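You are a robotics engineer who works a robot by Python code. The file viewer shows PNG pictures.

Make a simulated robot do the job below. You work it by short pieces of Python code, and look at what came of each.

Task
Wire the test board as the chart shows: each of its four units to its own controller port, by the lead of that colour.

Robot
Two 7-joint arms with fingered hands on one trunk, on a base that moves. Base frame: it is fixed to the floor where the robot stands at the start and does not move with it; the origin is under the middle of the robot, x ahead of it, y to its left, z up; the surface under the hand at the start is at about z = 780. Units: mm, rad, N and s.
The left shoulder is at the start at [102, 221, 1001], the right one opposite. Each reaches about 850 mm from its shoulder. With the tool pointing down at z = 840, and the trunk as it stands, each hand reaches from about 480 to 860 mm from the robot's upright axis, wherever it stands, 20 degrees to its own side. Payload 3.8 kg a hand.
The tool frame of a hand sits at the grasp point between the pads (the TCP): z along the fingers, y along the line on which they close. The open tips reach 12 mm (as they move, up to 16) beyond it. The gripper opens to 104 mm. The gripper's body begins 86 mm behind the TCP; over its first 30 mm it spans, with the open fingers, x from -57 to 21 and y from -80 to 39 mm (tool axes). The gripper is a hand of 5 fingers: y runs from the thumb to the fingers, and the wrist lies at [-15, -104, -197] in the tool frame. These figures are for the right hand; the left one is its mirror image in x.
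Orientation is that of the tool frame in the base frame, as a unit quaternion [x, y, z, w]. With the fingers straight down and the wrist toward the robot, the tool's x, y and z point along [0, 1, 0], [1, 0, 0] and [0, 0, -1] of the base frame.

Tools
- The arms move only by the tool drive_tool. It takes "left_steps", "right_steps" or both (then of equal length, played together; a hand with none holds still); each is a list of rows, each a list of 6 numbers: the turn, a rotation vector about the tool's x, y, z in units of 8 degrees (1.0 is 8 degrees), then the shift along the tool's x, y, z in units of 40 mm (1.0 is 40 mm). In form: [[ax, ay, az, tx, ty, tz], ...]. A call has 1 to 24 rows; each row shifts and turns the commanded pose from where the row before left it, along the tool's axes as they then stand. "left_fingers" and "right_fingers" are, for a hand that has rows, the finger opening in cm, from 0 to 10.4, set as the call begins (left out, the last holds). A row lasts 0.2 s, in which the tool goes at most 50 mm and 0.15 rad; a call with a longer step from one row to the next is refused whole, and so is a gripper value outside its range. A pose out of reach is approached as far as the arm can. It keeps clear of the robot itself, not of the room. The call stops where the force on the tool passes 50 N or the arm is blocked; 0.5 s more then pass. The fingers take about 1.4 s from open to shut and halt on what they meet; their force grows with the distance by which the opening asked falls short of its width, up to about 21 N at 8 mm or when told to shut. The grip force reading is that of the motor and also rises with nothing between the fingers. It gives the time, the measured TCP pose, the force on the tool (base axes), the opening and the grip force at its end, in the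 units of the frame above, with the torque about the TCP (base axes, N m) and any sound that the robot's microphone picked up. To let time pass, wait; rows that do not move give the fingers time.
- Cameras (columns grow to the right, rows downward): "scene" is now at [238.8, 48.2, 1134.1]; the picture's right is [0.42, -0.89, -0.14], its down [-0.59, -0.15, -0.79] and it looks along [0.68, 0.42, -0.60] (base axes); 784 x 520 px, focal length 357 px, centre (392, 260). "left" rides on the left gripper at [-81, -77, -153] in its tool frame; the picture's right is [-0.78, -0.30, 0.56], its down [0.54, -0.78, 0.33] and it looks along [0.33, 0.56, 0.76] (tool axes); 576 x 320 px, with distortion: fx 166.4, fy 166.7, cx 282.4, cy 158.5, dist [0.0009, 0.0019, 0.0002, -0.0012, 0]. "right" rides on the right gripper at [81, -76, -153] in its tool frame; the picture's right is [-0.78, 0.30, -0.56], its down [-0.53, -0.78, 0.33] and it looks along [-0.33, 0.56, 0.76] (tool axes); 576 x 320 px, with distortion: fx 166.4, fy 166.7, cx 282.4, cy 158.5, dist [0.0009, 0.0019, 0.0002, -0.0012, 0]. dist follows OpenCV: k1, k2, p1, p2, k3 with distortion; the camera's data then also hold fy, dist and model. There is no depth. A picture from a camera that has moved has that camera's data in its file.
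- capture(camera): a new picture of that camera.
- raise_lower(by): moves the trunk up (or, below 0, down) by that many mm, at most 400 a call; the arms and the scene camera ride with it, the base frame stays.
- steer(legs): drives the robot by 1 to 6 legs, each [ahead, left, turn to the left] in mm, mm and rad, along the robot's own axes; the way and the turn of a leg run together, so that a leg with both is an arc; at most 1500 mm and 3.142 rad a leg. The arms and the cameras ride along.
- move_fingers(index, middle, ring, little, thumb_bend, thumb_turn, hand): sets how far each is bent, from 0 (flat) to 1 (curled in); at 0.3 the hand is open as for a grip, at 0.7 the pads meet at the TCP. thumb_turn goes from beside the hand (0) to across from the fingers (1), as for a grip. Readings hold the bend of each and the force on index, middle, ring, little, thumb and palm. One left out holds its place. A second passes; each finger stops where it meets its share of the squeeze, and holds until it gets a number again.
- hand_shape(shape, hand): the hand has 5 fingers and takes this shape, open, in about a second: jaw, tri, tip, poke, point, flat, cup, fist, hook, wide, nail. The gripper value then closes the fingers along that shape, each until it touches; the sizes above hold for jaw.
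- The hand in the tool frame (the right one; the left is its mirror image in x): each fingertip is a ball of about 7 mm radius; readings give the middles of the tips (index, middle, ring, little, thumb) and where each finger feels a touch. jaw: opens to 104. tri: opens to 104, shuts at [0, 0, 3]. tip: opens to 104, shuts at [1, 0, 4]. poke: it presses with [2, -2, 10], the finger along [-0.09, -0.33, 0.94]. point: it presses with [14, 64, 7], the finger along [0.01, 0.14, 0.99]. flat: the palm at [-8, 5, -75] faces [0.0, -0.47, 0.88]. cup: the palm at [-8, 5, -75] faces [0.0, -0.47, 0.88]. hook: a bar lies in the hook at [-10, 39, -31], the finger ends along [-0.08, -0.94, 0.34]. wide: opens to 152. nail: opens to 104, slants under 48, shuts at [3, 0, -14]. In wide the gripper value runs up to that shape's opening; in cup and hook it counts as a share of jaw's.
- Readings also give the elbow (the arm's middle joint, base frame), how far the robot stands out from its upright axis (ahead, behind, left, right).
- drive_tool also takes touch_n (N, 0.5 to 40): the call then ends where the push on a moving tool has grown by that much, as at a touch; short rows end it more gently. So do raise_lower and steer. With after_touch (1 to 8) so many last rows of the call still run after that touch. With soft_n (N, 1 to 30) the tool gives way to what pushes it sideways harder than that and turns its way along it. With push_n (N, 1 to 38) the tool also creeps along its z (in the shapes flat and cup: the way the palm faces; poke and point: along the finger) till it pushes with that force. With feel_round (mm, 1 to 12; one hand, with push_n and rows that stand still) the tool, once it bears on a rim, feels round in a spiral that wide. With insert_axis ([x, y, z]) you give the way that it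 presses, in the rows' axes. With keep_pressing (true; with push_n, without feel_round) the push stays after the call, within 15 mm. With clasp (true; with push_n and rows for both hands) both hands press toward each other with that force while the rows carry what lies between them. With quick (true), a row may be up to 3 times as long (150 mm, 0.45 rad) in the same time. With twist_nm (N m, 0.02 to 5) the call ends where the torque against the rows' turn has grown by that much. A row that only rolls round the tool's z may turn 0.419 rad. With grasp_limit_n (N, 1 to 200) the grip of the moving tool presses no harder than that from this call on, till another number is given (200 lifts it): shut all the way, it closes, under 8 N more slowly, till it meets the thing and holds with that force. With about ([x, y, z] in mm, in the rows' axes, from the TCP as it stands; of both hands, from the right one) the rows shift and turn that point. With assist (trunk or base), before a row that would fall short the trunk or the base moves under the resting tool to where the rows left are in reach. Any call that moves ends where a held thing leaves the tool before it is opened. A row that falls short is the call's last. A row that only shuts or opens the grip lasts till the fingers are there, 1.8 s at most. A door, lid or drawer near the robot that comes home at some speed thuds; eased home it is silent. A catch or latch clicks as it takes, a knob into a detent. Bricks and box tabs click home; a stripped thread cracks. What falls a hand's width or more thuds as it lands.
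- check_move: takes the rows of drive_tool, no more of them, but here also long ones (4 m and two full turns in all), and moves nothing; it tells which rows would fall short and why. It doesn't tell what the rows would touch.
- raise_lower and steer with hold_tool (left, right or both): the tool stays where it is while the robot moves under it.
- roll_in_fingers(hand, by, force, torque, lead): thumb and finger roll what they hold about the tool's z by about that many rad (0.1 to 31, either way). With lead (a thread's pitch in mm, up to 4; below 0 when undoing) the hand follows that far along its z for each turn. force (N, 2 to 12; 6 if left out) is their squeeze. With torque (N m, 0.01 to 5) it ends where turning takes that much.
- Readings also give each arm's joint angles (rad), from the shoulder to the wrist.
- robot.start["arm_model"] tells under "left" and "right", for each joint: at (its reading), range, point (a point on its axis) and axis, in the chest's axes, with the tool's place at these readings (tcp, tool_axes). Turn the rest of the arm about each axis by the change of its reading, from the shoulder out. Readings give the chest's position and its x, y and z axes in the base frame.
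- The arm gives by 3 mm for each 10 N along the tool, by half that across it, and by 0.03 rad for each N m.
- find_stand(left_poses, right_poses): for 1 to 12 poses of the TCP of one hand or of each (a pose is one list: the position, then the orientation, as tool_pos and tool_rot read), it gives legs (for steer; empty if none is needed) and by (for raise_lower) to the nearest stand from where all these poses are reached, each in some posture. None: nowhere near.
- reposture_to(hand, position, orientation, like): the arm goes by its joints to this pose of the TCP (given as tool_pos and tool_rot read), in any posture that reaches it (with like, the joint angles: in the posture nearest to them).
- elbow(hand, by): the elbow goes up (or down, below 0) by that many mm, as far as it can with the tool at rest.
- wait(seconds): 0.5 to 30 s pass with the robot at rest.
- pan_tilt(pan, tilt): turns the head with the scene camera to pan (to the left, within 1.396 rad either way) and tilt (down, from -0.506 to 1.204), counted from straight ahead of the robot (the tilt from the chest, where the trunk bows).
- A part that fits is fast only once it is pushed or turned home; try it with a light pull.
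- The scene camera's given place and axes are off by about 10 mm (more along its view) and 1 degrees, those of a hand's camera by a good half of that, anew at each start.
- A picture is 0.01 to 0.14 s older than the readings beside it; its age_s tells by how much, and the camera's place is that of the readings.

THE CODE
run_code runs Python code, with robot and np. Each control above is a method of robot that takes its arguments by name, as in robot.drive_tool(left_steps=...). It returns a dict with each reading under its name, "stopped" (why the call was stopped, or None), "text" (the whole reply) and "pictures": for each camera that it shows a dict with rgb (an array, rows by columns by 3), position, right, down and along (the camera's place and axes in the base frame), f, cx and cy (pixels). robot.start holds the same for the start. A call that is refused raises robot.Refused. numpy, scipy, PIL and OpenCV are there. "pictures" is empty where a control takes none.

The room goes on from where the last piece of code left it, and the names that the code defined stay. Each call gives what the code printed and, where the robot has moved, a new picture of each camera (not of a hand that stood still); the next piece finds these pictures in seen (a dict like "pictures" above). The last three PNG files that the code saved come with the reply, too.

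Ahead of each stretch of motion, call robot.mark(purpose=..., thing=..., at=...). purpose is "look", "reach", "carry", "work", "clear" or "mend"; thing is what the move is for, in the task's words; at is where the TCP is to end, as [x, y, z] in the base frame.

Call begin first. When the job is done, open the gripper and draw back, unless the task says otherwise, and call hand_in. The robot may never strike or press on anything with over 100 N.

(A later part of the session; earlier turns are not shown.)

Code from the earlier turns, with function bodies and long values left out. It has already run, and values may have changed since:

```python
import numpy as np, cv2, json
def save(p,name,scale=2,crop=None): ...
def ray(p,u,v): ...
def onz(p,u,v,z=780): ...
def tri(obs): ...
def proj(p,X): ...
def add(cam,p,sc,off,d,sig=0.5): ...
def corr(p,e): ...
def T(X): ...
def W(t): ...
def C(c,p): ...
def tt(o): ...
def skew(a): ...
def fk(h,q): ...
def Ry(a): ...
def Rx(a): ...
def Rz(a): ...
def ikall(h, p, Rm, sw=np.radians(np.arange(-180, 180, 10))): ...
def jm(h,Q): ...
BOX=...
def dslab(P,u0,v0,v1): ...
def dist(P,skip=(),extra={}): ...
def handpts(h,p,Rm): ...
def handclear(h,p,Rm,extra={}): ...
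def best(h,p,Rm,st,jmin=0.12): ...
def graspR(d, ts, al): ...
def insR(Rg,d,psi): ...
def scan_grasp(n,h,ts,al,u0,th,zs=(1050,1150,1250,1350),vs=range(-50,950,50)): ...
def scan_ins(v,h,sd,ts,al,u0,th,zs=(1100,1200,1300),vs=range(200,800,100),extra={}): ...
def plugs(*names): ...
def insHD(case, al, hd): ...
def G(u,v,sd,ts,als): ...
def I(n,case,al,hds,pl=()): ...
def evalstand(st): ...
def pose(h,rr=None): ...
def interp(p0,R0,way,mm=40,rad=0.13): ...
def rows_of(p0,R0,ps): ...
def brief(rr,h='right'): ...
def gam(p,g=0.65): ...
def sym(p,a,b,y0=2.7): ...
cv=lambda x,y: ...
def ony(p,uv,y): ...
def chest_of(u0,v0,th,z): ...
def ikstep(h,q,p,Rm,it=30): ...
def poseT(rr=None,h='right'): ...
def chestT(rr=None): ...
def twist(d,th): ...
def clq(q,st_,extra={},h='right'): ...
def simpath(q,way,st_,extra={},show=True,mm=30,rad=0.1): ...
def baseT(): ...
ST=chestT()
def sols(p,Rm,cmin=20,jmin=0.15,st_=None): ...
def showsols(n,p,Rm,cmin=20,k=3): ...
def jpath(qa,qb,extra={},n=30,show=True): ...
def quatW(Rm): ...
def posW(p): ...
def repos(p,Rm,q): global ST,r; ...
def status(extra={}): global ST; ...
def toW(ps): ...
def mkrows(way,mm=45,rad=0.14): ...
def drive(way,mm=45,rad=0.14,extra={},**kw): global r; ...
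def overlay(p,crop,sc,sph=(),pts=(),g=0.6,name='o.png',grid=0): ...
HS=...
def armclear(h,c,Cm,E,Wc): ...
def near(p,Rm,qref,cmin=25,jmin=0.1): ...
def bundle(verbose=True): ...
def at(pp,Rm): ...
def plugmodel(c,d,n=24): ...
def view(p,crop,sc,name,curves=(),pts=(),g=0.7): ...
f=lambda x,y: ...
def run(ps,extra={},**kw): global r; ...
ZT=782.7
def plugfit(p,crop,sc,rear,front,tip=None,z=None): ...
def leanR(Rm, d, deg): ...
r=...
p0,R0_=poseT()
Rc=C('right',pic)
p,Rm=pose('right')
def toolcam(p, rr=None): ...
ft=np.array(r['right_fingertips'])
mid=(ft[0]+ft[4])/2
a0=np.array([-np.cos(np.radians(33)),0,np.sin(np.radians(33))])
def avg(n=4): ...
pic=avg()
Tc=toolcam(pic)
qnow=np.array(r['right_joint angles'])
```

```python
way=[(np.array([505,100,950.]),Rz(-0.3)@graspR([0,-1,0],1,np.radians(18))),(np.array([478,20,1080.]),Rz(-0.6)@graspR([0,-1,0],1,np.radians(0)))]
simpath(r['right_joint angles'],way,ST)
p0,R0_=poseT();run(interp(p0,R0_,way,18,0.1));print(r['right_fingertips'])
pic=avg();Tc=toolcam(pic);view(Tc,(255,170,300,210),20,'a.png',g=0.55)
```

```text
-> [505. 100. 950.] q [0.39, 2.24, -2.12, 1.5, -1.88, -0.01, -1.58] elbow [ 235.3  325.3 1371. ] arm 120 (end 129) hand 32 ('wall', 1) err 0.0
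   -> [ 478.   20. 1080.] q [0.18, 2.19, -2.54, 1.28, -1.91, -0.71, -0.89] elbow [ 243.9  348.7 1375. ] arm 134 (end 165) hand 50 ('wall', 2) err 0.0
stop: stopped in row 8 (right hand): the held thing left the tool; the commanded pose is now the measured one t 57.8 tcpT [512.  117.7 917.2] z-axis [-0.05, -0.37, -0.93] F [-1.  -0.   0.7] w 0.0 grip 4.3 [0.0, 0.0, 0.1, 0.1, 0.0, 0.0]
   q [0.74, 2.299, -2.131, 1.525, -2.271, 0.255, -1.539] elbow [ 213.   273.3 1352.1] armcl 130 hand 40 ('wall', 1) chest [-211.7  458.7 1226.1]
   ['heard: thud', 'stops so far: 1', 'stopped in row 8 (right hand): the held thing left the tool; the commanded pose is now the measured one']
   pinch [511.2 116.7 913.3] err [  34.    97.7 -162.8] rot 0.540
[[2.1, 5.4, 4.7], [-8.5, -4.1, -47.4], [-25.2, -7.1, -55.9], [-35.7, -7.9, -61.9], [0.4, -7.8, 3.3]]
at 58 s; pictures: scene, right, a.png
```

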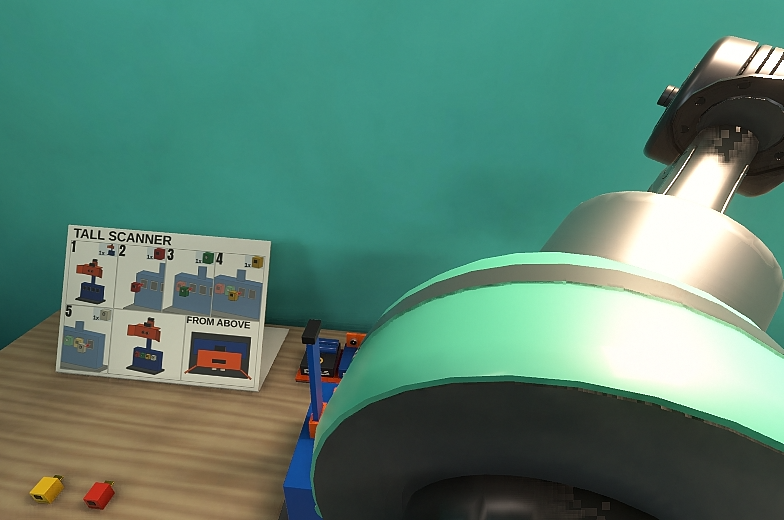

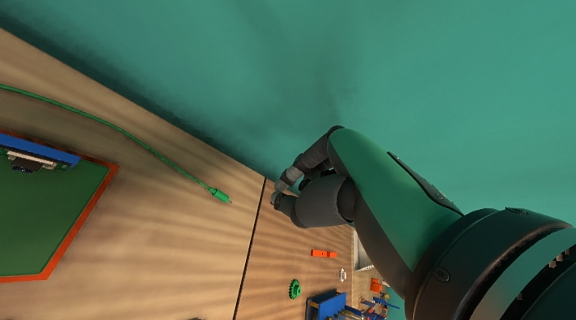

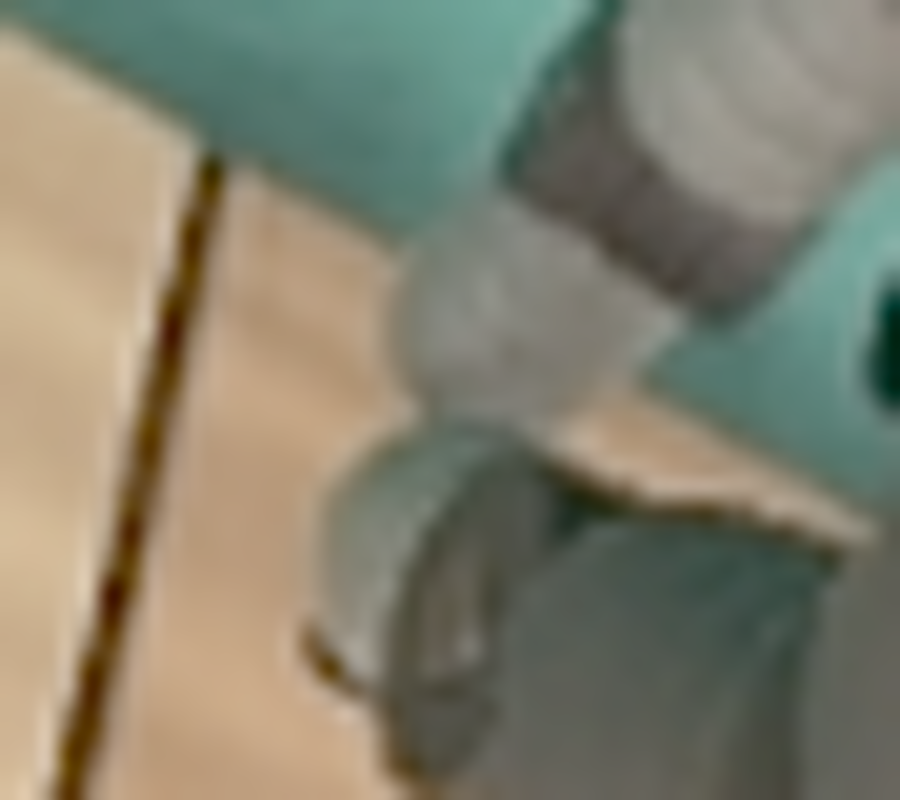

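```python
print([k for k in r if k.startswith('right')])
P11=dict(seen);R11=C('right',P11['right'])
view(R11,(190,170,250,220),18,'a.png')
```

```text
['right_tool_pos', 'right_tool_rot', 'right_ft_force', 'right_torque', 'right_gripper_width', 'right_finger_force', 'right_shape', 'right_bend', 'right_finger forces', 'right_fingertips', 'right_joint angles', 'right_elbow', "right joints allow a turn about the tool's z of"]
at 58 s; pictures: a.png
```

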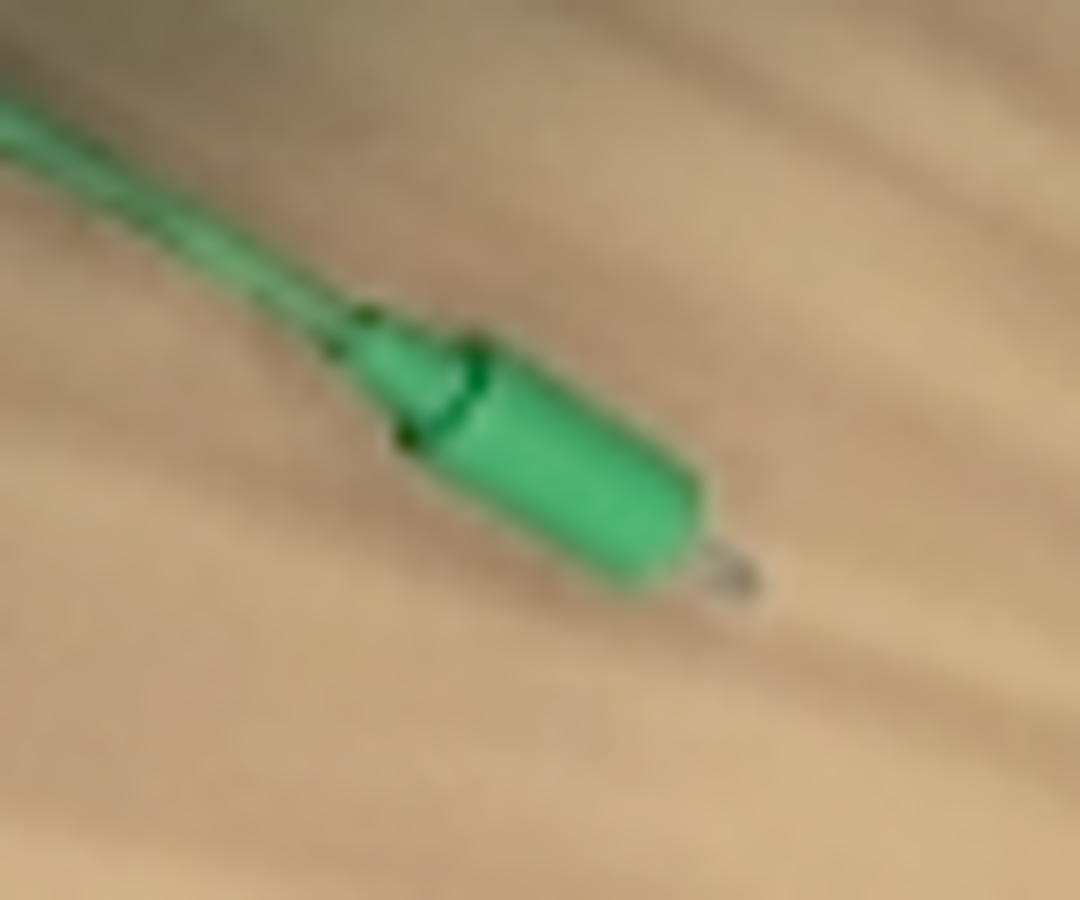

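```python
c,d=plugfit(R11,(190,170),18,(445,392),(652,526),(750,588))
print('cable',[T(onz(R11,*uv,ZT+2)) for uv in[(190,176),(120,127),(60,103),(0,87)]])
robot.mark(purpose="mend",thing="green lead, pick up again",at=posW(c))
r=robot.hand_shape(shape='nail',hand='right');print(r['right_fingertips'],r['right_bend'])
Rg=graspR(d,1,np.radians(30));gp=(c-2.5*d)*[1,1,0]
PP=np.array([2,-0.5,-8.])
way=[at(gp+[0,0,825],Rg)]
simpath(r['right_joint angles'],way+[at(gp+[0,0,790],Rg)],ST)
p0,R0_=poseT();run(interp(p0,R0_,way,16,0.1)+way*2,right_fingers=2.2);print(r['right_fingertips'],r['right_bend'])
pic=avg();Tc=toolcam(pic);ft=np.array(r['right_fingertips']);view(Tc,(235,130,345,235),12,'a.png',[],[ft[0],ft[4]],g=0.55)
```

```text
rear [510.6 112.9 788.7] front [505.7  88.5 788.7] len 24.9 dir [-0.194, -0.981, 0.0]
cable [array([520.1, 155.2, 784.7]), array([541.5, 243.9, 784.7]), array([538.6, 284.8, 784.7]), array([531.1, 310.3, 784.7])]
[[0.6, 51.2, 3.3], [-8.5, -4.1, -47.4], [-25.3, -6.7, -55.1], [-35.7, -7.9, -61.9], [1.4, -54.0, 2.9]] [0.34, 0.93, 0.95, 0.96, 0.33, 0.97]
   -> [508.   97.4 819.1] q [1.11, 2.07, -2.47, 1.31, -2.48, 0.4, -1.42] elbow [ 242.9  268.7 1265.5] arm 94 (end 94) hand 25 ('fcam', 17) err 0.0
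   -> [508.   97.4 784.1] q [1.58, 2.25, -2.54, 1.21, -2.52, 0.54, -1.81] elbow [ 204.5  224.1 1208.6] arm 65 (end 65) hand -4 ('fcam', 17) err 0.0
stop: None t 61.1 tcpT [508.5  96.4 818.2] z-axis [-0.1, -0.49, -0.87] F [ 0.7  0.6 -0.5] w 21.1 grip 0.0 [0.0, 0.0, 0.0, 0.0, 0.0, 0.0]
   q [1.098, 2.059, -2.478, 1.311, -2.489, 0.391, -1.393] elbow [ 244.2  272.7 1265.3] armcl 94 hand 25 ('fcam', 17) chest [-211.9  459.2 1226.1]
   ['stops so far: 1']
   pinch [509.1 102.1 824.1] err [ 0.5 -1.  -0.9] rot 0.001
[[2.3, 16.3, -14.5], [-8.3, -4.0, -48.3], [-25.3, -6.7, -55.9], [-37.8, -8.2, -61.8], [2.4, -17.9, -15.9]] [0.73, 0.94, 0.96, 0.97, 0.5, 1.0]
at 61 s; pictures: scene, right, a.png
```

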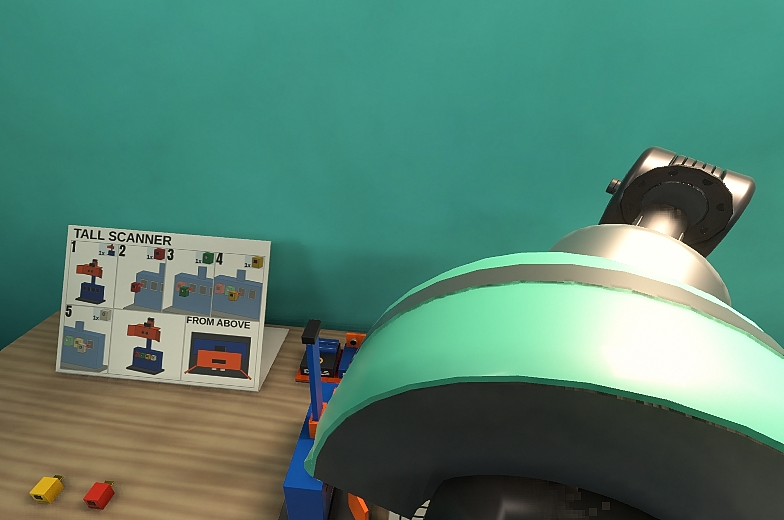

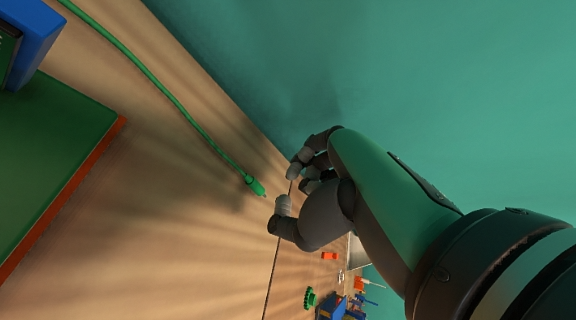

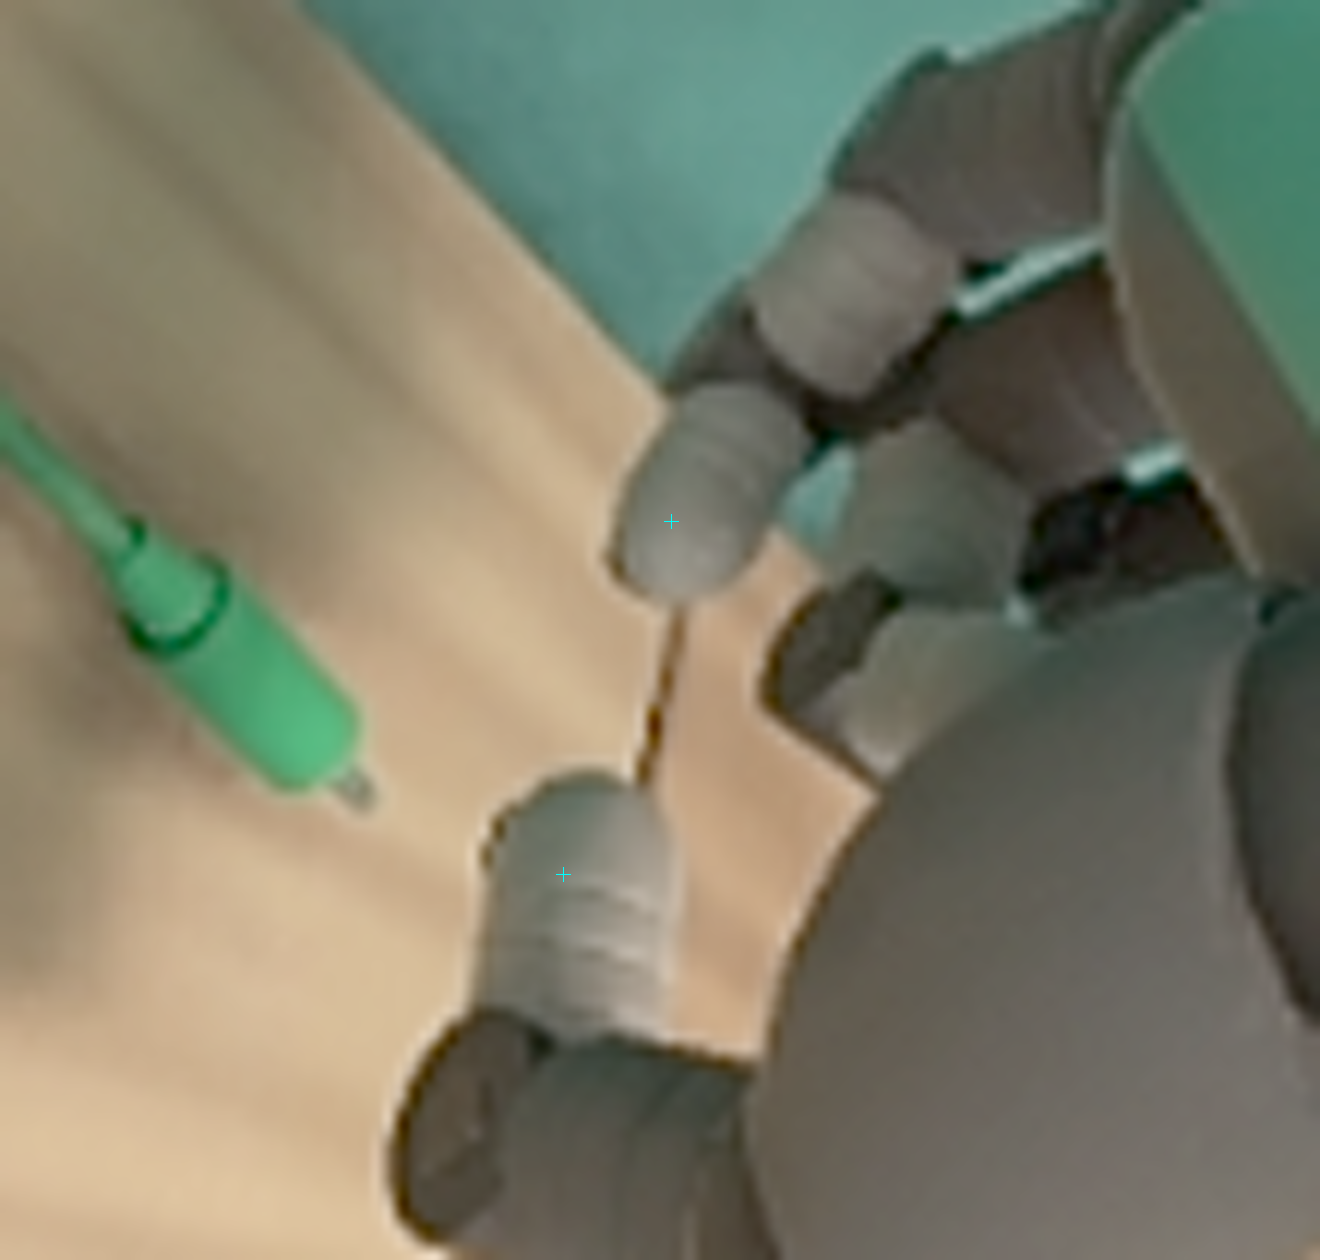

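```python
Rc=C('right',pic)
c,d=plugfit(Rc,(235,130),12,(178,603),(310,742),(370,803))
PP=np.array([2.3,-0.8,-15.])
HS[0]=(3,33,-25,8);HS[1]=(5,42,-42,9);HS[3]=(2,-40,-25,8.5);HS[4]=(0,-50,-55,11)
BOX['fcam']=(480,490,252,291,780,871);BOX['flens']=(469,482,262,281,838,859)
d2=Rz(0.11)@d;Rg=graspR(d2,1,np.radians(30));gp=(c-2.5*d)*[1,1,0]
print(handclear('right',*at(gp+[0,0,790],Rg)))
simpath(r['right_joint angles'],[at(gp+[0,0,790],Rg)],ST)
p0,R0_=poseT()
ps=interp(p0,R0_,[at(gp+[0,0,805],Rg),at(gp+[0,0,796],Rg)],6)+[at(gp+[0,0,z],Rg) for z in np.arange(795,785,-1.)]
run(ps,touch_n=2.5);print(r['right_fingertips'])
```

```text
rear [510.8 115.1 788.7] front [505.8  89.9 788.7] len 25.8 dir [-0.191, -0.982, 0.0]
(6.310254037844402, 'table', 0)
   -> [508.8  95.4 778.2] q [1.64, 2.31, -2.54, 1.21, -2.64, 0.47, -1.85] elbow [ 191.2  214.6 1199.8] arm 57 (end 57) hand 6 ('table', 3) err 0.0
stop: stopped in row 17 (right hand): the force on the tool changed by as much as was asked; the commanded pose now lies on the row's line, as far along as the tool got t 65.0 tcpT [507.5  96.8 777.9] z-axis [-0.04, -0.5, -0.86] F [0.2 0.4 0.9] w 22.2 grip 0.0 [1.8, 0.0, 0.0, 0.0, 0.0, 0.0]
   q [1.611, 2.272, -2.571, 1.206, -2.66, 0.459, -1.775] elbow [ 195.2  217.5 1206.5] armcl 61 hand 6 ('table', 3) chest [-212.9  458.  1227.9]
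   ['stops so far: 1', "stopped in row 17 (right hand): the force on the tool changed by as much as was asked; the commanded pose now lies on the row's line, as far along as the tool got"]
   pinch [507.5 106.3 789.7] err [-1.3  1.3  3.7] rot 0.003
[[2.2, 18.0, -14.1], [-8.3, -4.0, -48.3], [-25.3, -6.7, -55.9], [-37.8, -8.2, -61.8], [2.7, -19.1, -14.7]]
at 65 s; pictures: scene, right
```

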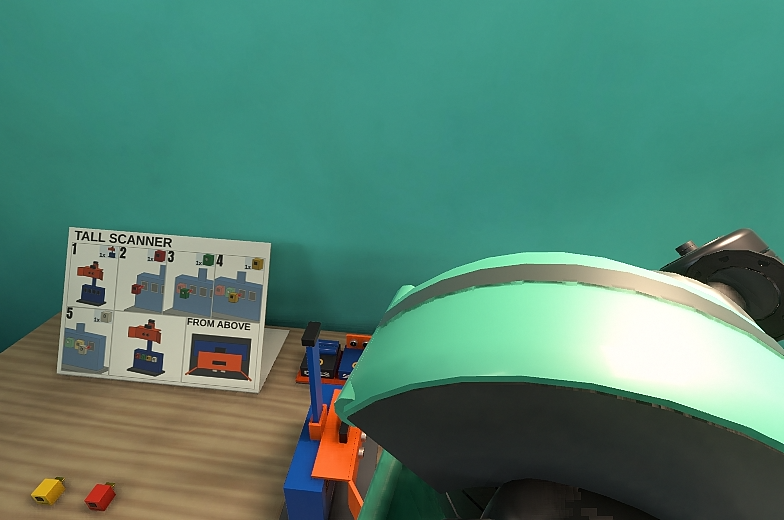

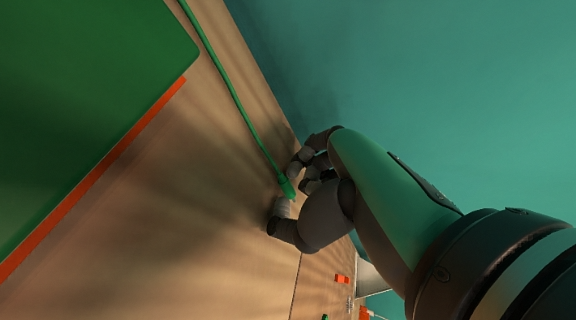

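```python
def down_tool(): return [float(x) for x in poseT()[1].T@np.array([0,0,-1.])]
def showgrip(name='a.png',crop=(255,155,325,220),sc=18,model=None):
    global pic,Tc,ft
    pic=avg();Tc=toolcam(pic);ft=np.array(r['right_fingertips'])
    view(Tc,crop,sc,name,plugmodel(*model) if model else [],[ft[0],ft[4]],g=0.55)
    print('tips',ft[0],ft[4],'dist %.1f'%np.linalg.norm(ft[0]-ft[4]),{k:v for k,v in r.items() if 'touch' in k})
showgrip('a.png')
r=robot.drive_tool(right_steps=[[0,0,0,0,0,0]]*8,right_fingers=0,grasp_limit_n=5,push_n=3,insert_axis=down_tool());status()
showgrip('b.png')
if r['right_gripper_width']>5 and r['right_finger_force']>3:
    p0,R0_=poseT();run(interp(p0,R0_,[(p0+[0,0,20],R0_)],7));showgrip('c.png')
```

```text
tips [  2.2  18.  -14.1] [  2.7 -19.1 -14.7] dist 37.1 {'right_touch': [[5.9, 13.5, -6.8], None, None, None, None]}
stop: None t 67.9 tcpT [507.2  97.1 778.2] z-axis [-0.04, -0.5, -0.86] F [0.5 0.1 2.3] w 7.0 grip 2.9 [4.8, 0.1, 0.0, 0.0, 4.0, 0.0]
   q [1.607, 2.272, -2.569, 1.21, -2.66, 0.461, -1.773] elbow [ 200.2  218.4 1204.9] armcl 62 hand 6 ('table', 3) chest [-212.9  458.  1227.9]
   ['stops so far: 1']
tips [  4.6   8.9 -14.1] [  2.5 -13.4 -15.2] dist 22.4 {'right_touch': [[2.6, 4.4, -11.3], None, None, None, [2.1, -7.2, -11.7]]}
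at 68 s; pictures: scene, right, a.png, b.png
```

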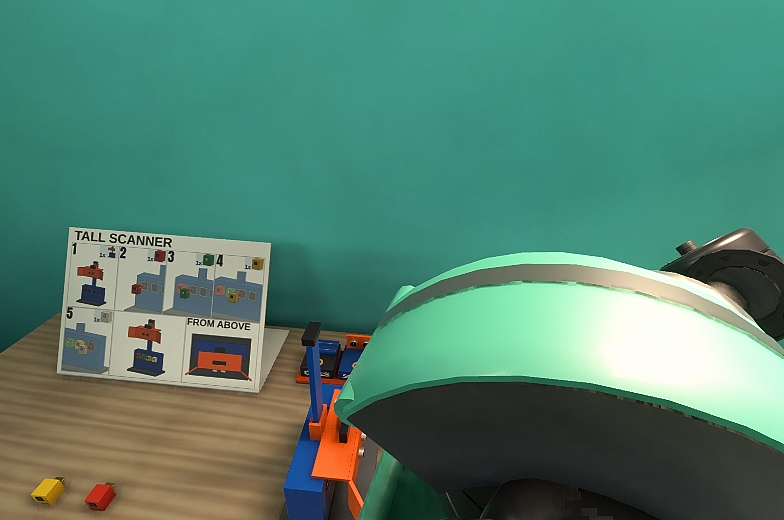

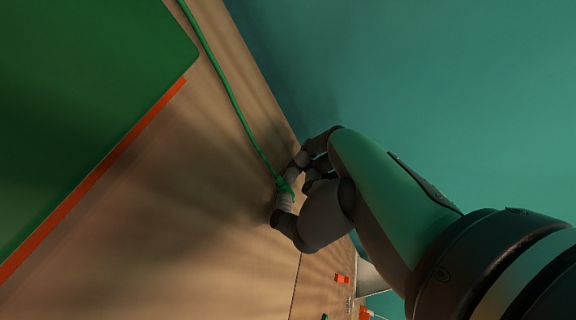

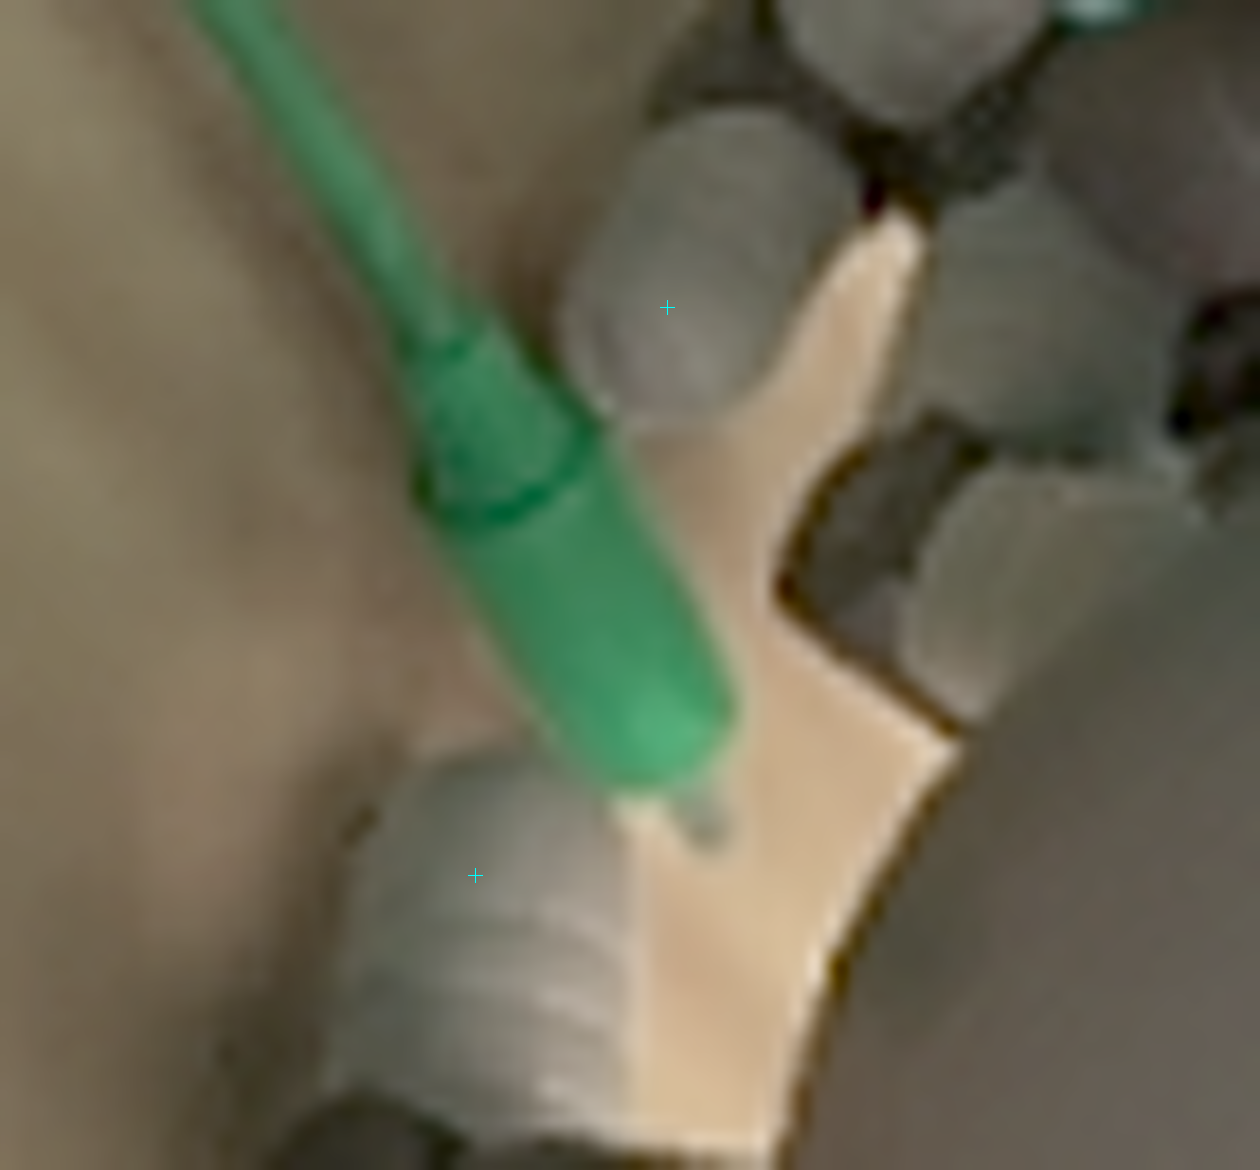

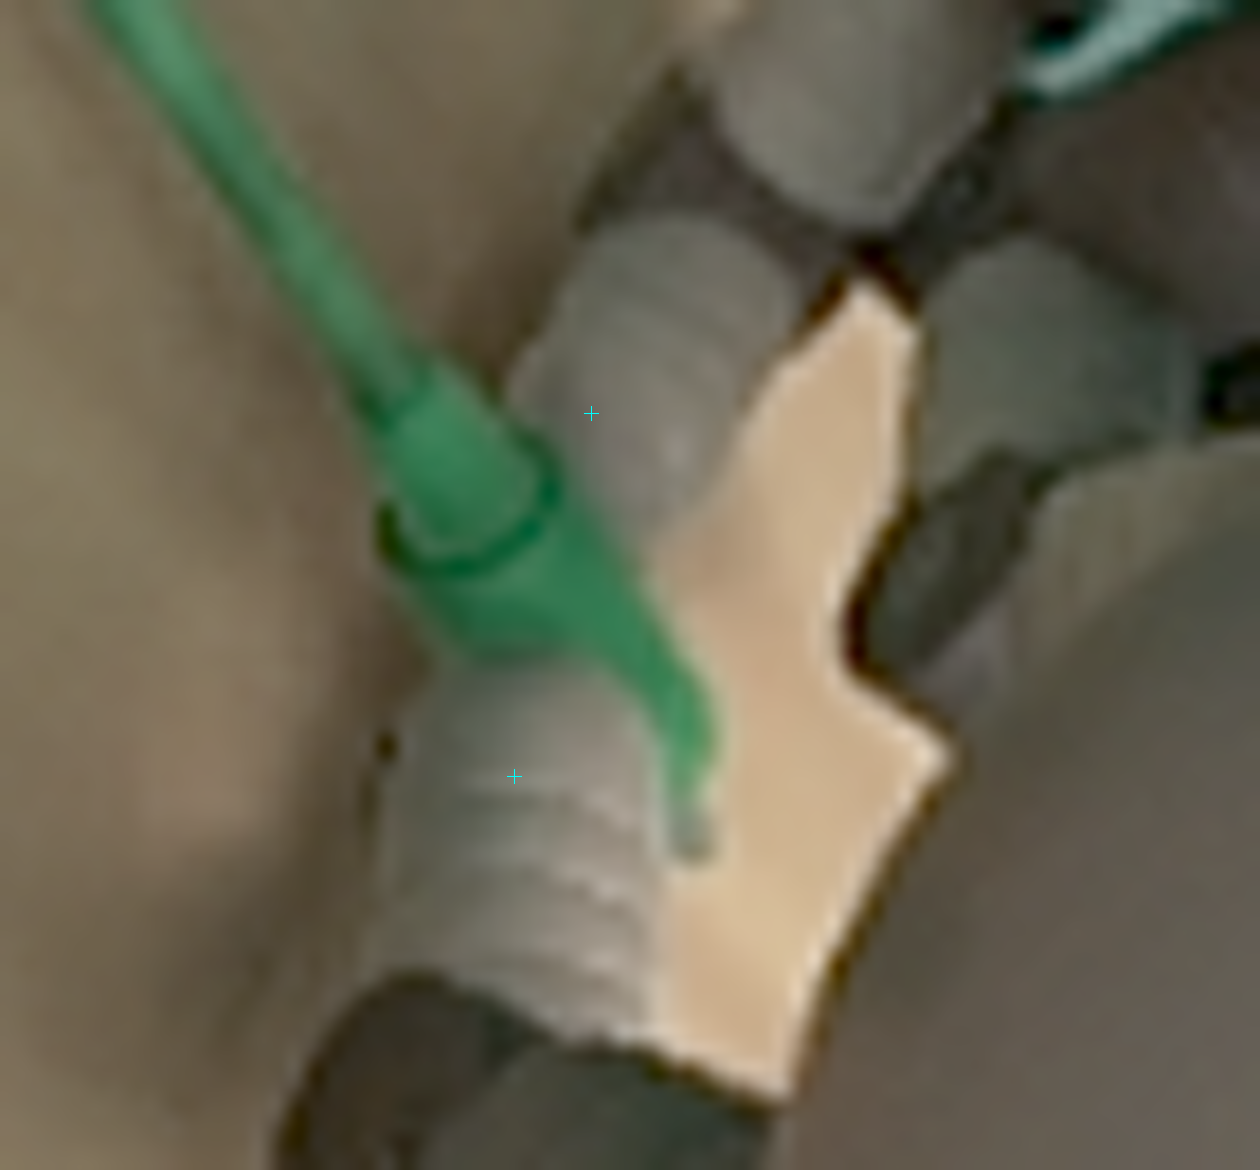

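```python
robot.mark(purpose="carry",thing="green lead to the CAMERA socket",at=posW([434,271,838]))
p0,R0_=poseT();run(interp(p0,R0_,[(p0+[0,0,21],R0_)],7));showgrip('a.png')
if r['right_gripper_width']>5:
    p0,R0_=poseT();run(interp(p0,R0_,[(p0+[0,0,20],R0_)],4),right_fingers=0,grasp_limit_n=12);showgrip('b.png')
```

```text
stop: None t 68.9 tcpT [506.3  96.7 798.7] z-axis [-0.04, -0.5, -0.86] F [ 0.1 -0.1  0. ] w 7.2 grip 3.2 [2.7, 0.0, 0.0, 0.0, 2.6, 0.1]
   q [1.504, 2.283, -2.498, 1.272, -2.625, 0.464, -1.777] elbow [ 197.8  219.7 1224.3] armcl 76 hand 26 ('table', 3) chest [-212.7  457.9 1227.9]
   ['stops so far: 1']
   pinch [506.3 106.3 810.5] err [-0.9 -0.4 -0.5] rot 0.000
tips [  2.6   9.8 -14.4] [  2.8 -12.8 -15.9] dist 22.7 {'right_touch': [[3.9, 4.3, -13.3], None, None, None, [3.2, -7.2, -13.1]]}
stop: None t 70.2 tcpT [508.8  95.7 818.4] z-axis [-0.04, -0.5, -0.86] F [ 0.1 -0.2 -0.7] w 5.7 grip 5.5 [5.0, 0.0, 0.0, 0.0, 5.1, 0.0]
   q [1.408, 2.297, -2.429, 1.326, -2.588, 0.464, -1.787] elbow [ 192.8  214.2 1246.1] armcl 87 hand 36 ('wall', 1) chest [-212.6  457.9 1227.9]
   ['stops so far: 1']
   pinch [508.8 105.3 830.2] err [ 2.5 -1.  -0.3] rot 0.002
tips [  3.3   9.5 -13.1] [  2.  -13.6 -14.9] dist 23.2 {'right_touch': [[1.0, 3.9, -11.1], None, None, None, [0.2, -8.0, -11.3]]}
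at 70 s; pictures: scene, right, a.png, b.png
```

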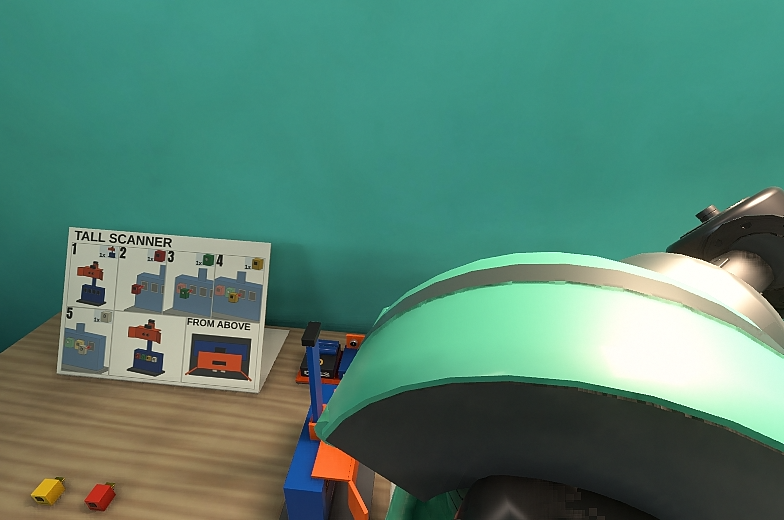

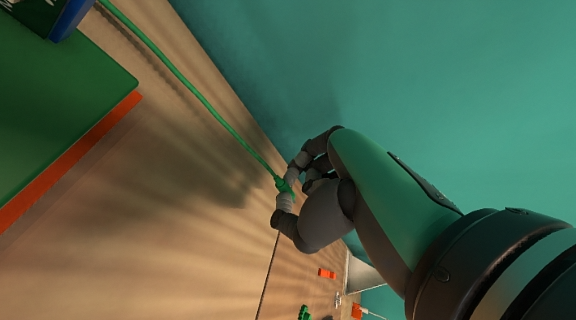

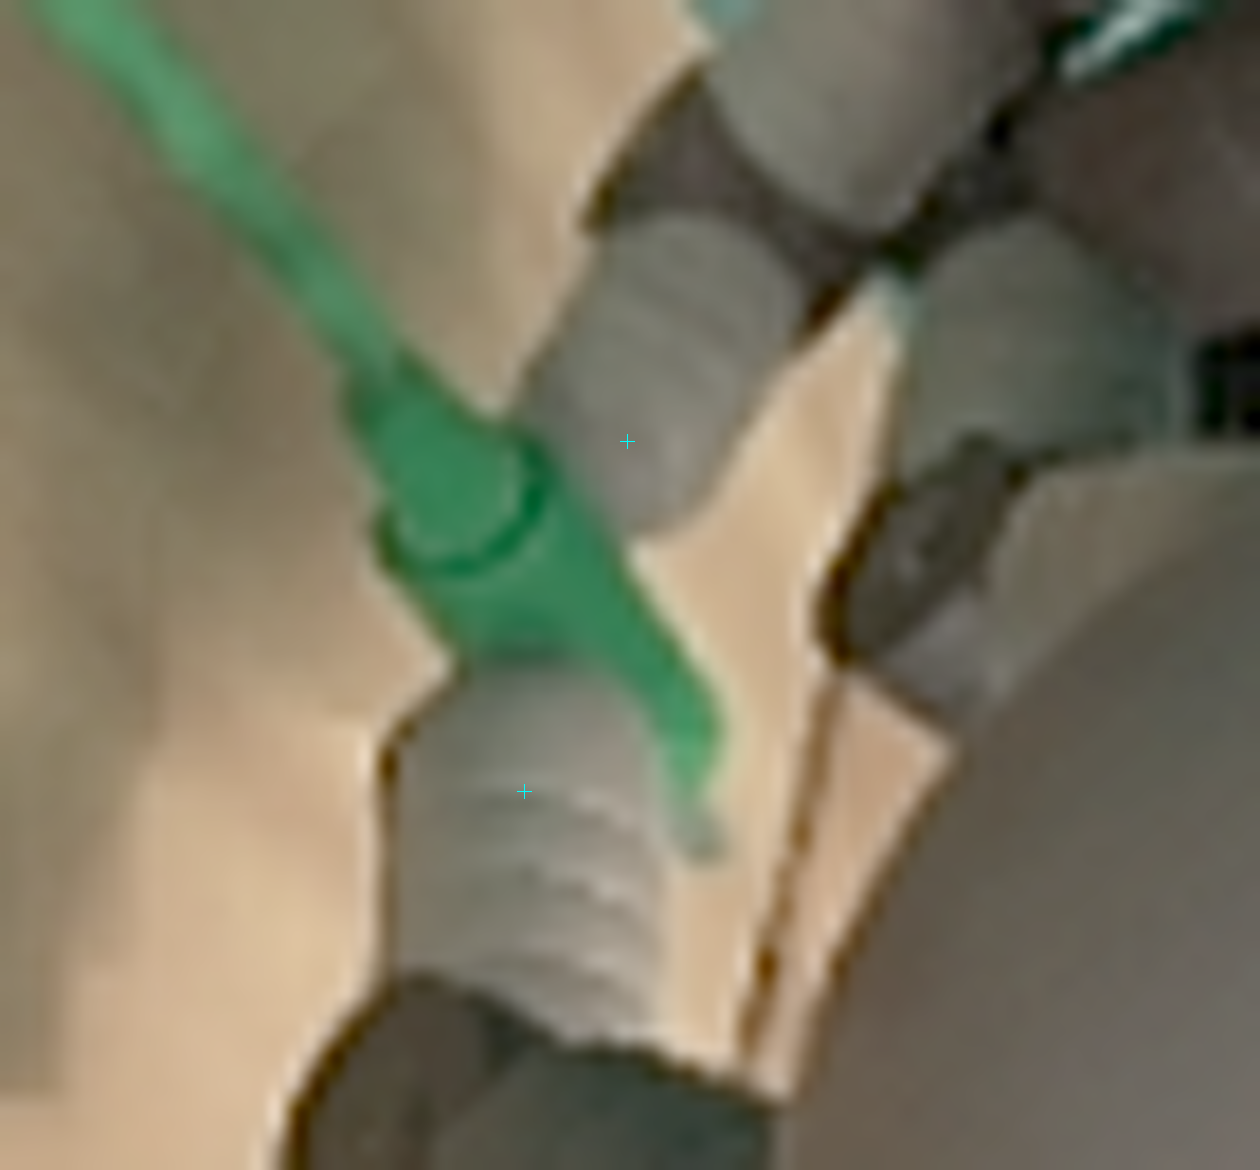

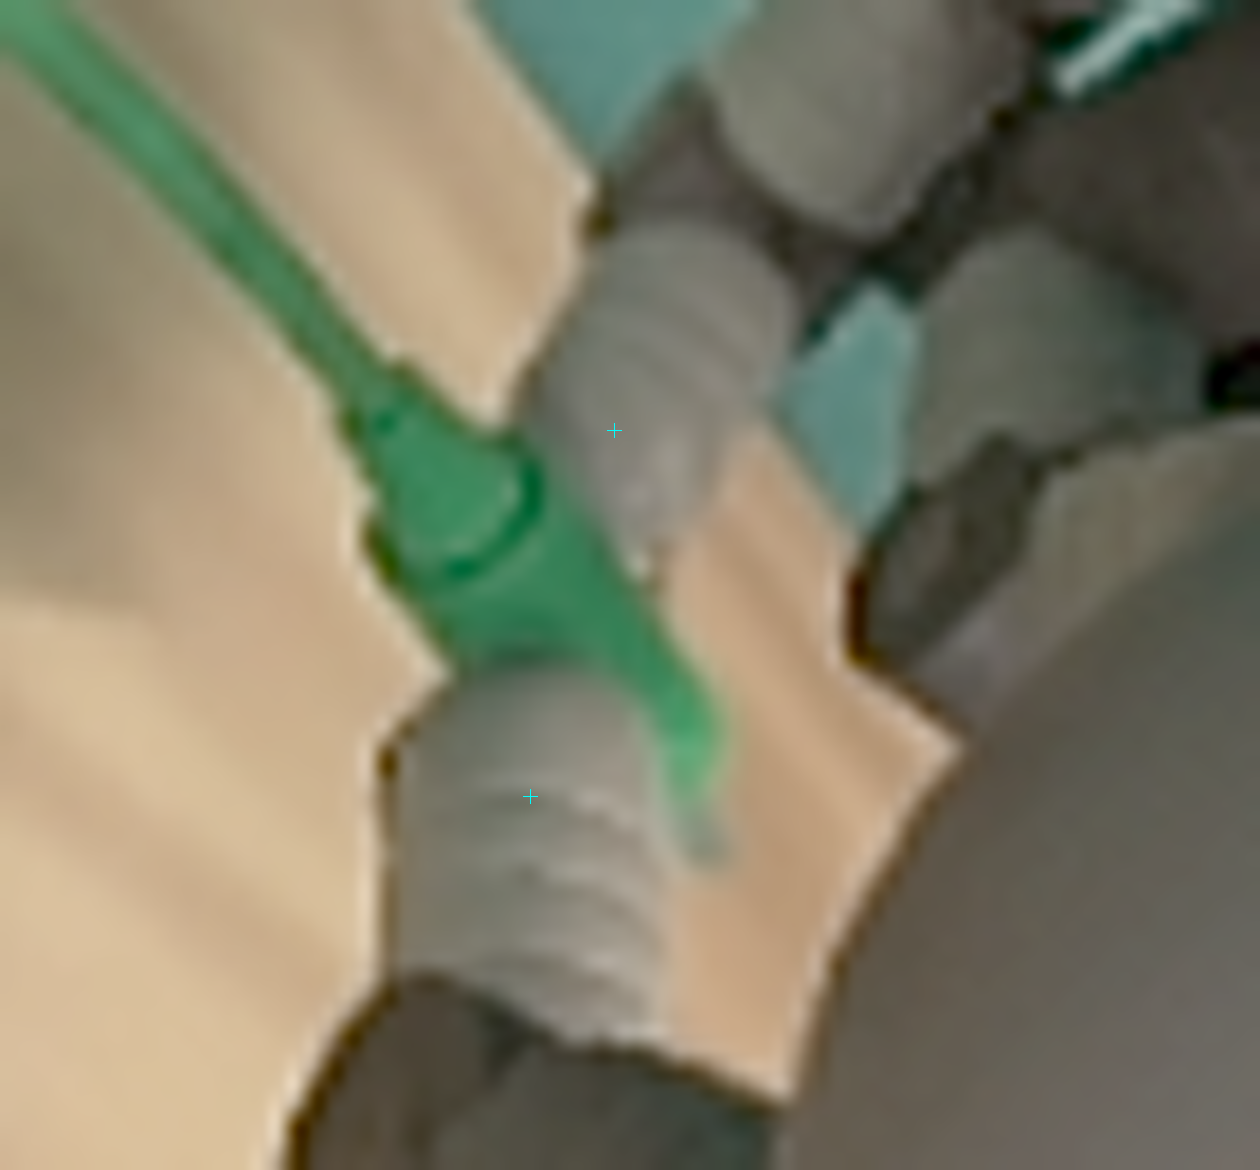

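```python
way=[at([505,85,895],Rz(-0.25)@graspR([0,-1,0],1,np.radians(24)))]
way2=[at([478,10,1075],Rz(-0.6)@graspR([0,-1,0],1,np.radians(5)))]
simpath(r['right_joint angles'],way+way2,ST)
p0,R0_=poseT();run(interp(p0,R0_,way,10,0.1),right_fingers=0,grasp_limit_n=200);showgrip('a.png')
```

```text
-> [503.7  76.9 882.2] q [1.11, 2.33, -2.27, 1.38, -2.16, 0.38, -1.9] elbow [ 193.9  227.7 1301.4] arm 103 (end 129) hand 36 ('wall', 1) err 0.0
   -> [ 476.6    6.6 1060.3] q [0.76, 2.54, -2.18, 1.24, -0.55, 0.43, -2.97] elbow [ 156.2  248.4 1388.8] arm 132 (end 148) hand 41 ('wall', 1) err 9.7
stop: None t 72.2 tcpT [503.7  78.  882.4] z-axis [-0.1, -0.39, -0.92] F [-0.9  0.3 -1.1] w 5.4 grip 9.6 [8.4, 0.0, 0.0, 0.1, 8.4, 0.1]
   q [1.114, 2.334, -2.272, 1.374, -2.129, 0.372, -1.932] elbow [ 192.8  227.5 1301.1] armcl 129 hand 38 ('wall', 1) chest [-212.8  458.  1227.7]
   ['stops so far: 1']
   pinch [505.   86.  895.2] err [-0.   1.1  0.2] rot 0.010
tips [  3.3   9.5 -13.1] [  2.  -13.6 -14.9] dist 23.2 {'right_touch': [[1.6, 4.1, -10.0], None, None, None, [0.1, -7.8, -9.3]]}
at 72 s; pictures: scene, right, a.png
```

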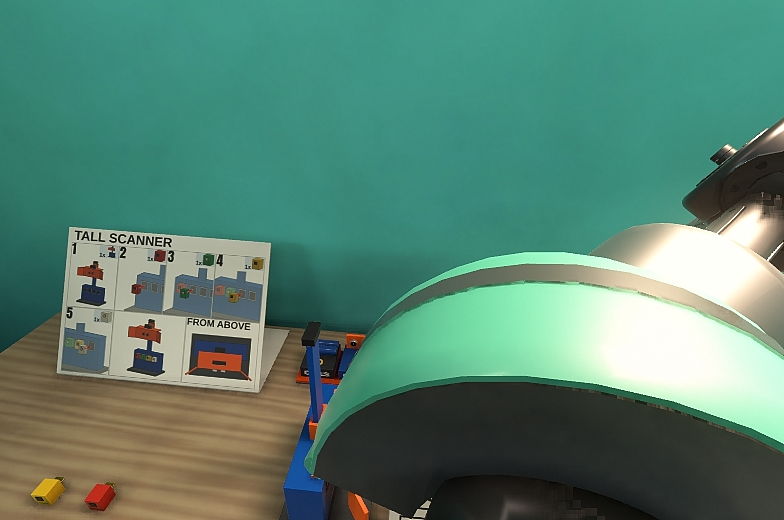

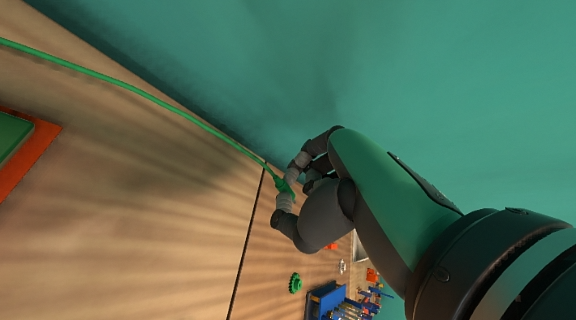

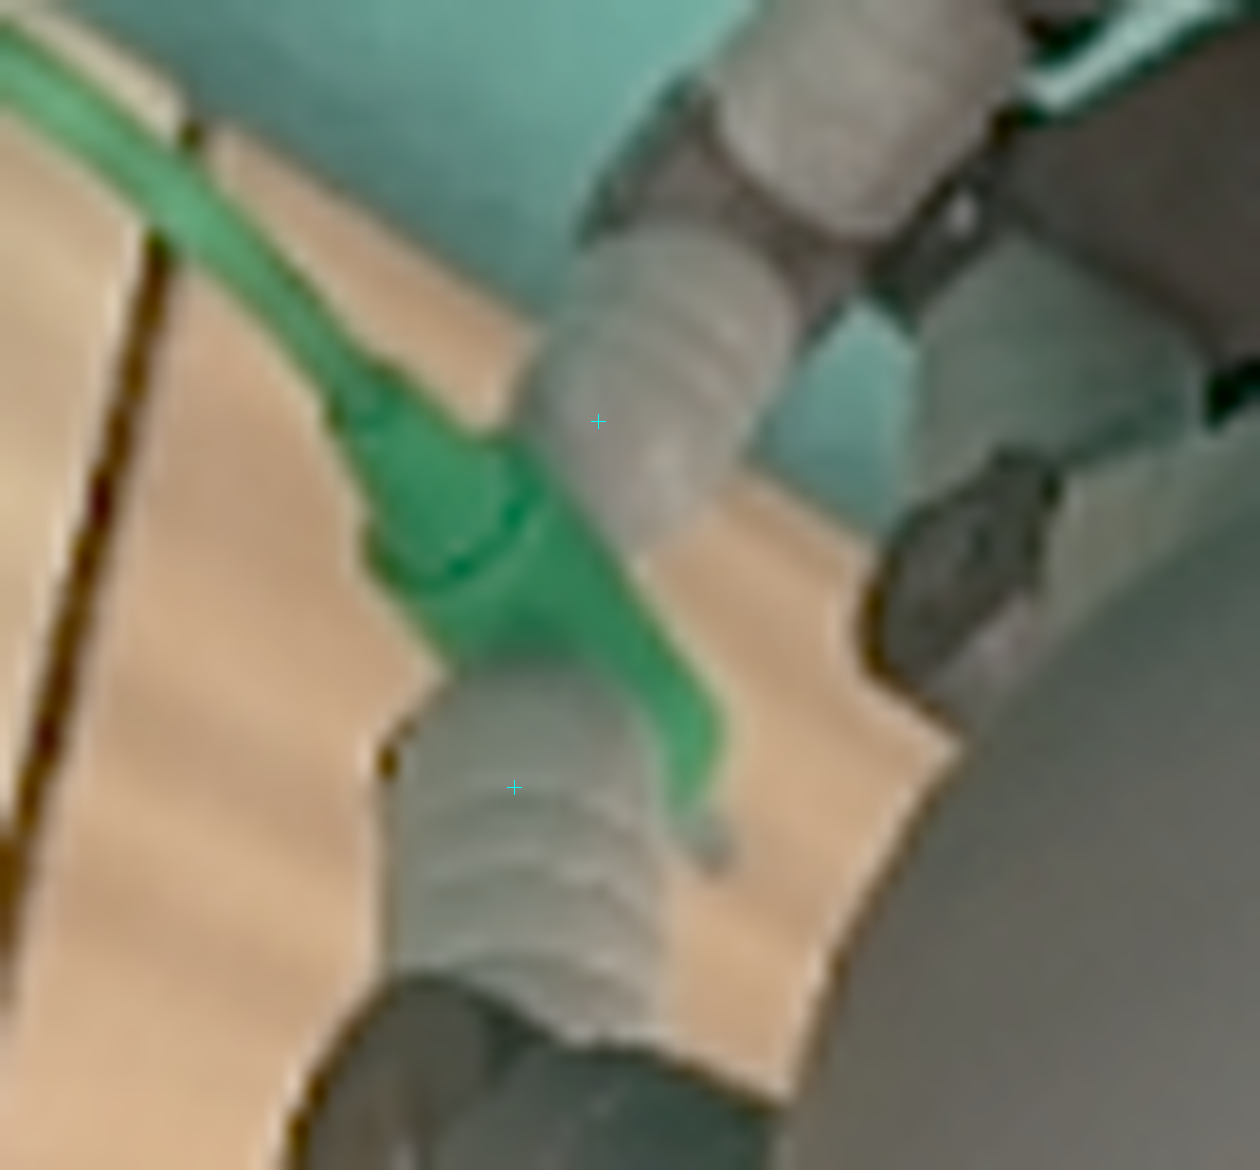

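```python
qnow=np.array(r['right_joint angles'])
Wd=at([478,5,1080],Rz(-0.7)@graspR([0,-1,0],1,np.radians(3)))
q2=near(*Wd,[0.3,2.25,-2.4,1.28,-1.91,-0.6,-0.9],40,0.08);m,ps=jpath(qnow,q2)
if min(m[0],m[1][0])>25 and np.abs(q2-qnow).max()<1.8:
    repos(*Wd,q2);showgrip('a.png')
```

```text
pick [0.36, 2.27, -2.47, 1.24, -2.36, -0.5, -0.58] cl 154 [ 224.   320.6 1384.7]
  jpath arm 129 hand 36 ('wall', 1) tcp [[503.0, 77.0, 883.0], [508.0, 49.0, 915.0], [508.0, 29.0, 950.0], [501.0, 15.0, 989.0], [490.0, 6.0, 1029.0]]
stop: None t 74.8 tcpT [ 476.3    3.2 1064.7] z-axis [-0.03, -0.04, -1.0] F [ 0.3 -0.1 -0.4] w 4.9 grip 9.6 [15.9, 0.0, 0.0, 0.0, 15.6, 0.0]
   q [0.333, 2.248, -2.48, 1.236, -2.309, -0.52, -0.604] elbow [ 228.3  326.1 1382.9] armcl 154 hand 74 ('wall', 1) chest [-212.4  457.7 1227.9]
   ['stops so far: 1']
tips [  3.5   8.2 -13.2] [  4.2 -13.9 -13.8] dist 22.1 {'right_touch': [[0.9, 2.9, -8.5], None, None, None, [1.1, -8.1, -7.4]]}
at 75 s; pictures: scene, right, a.png
```

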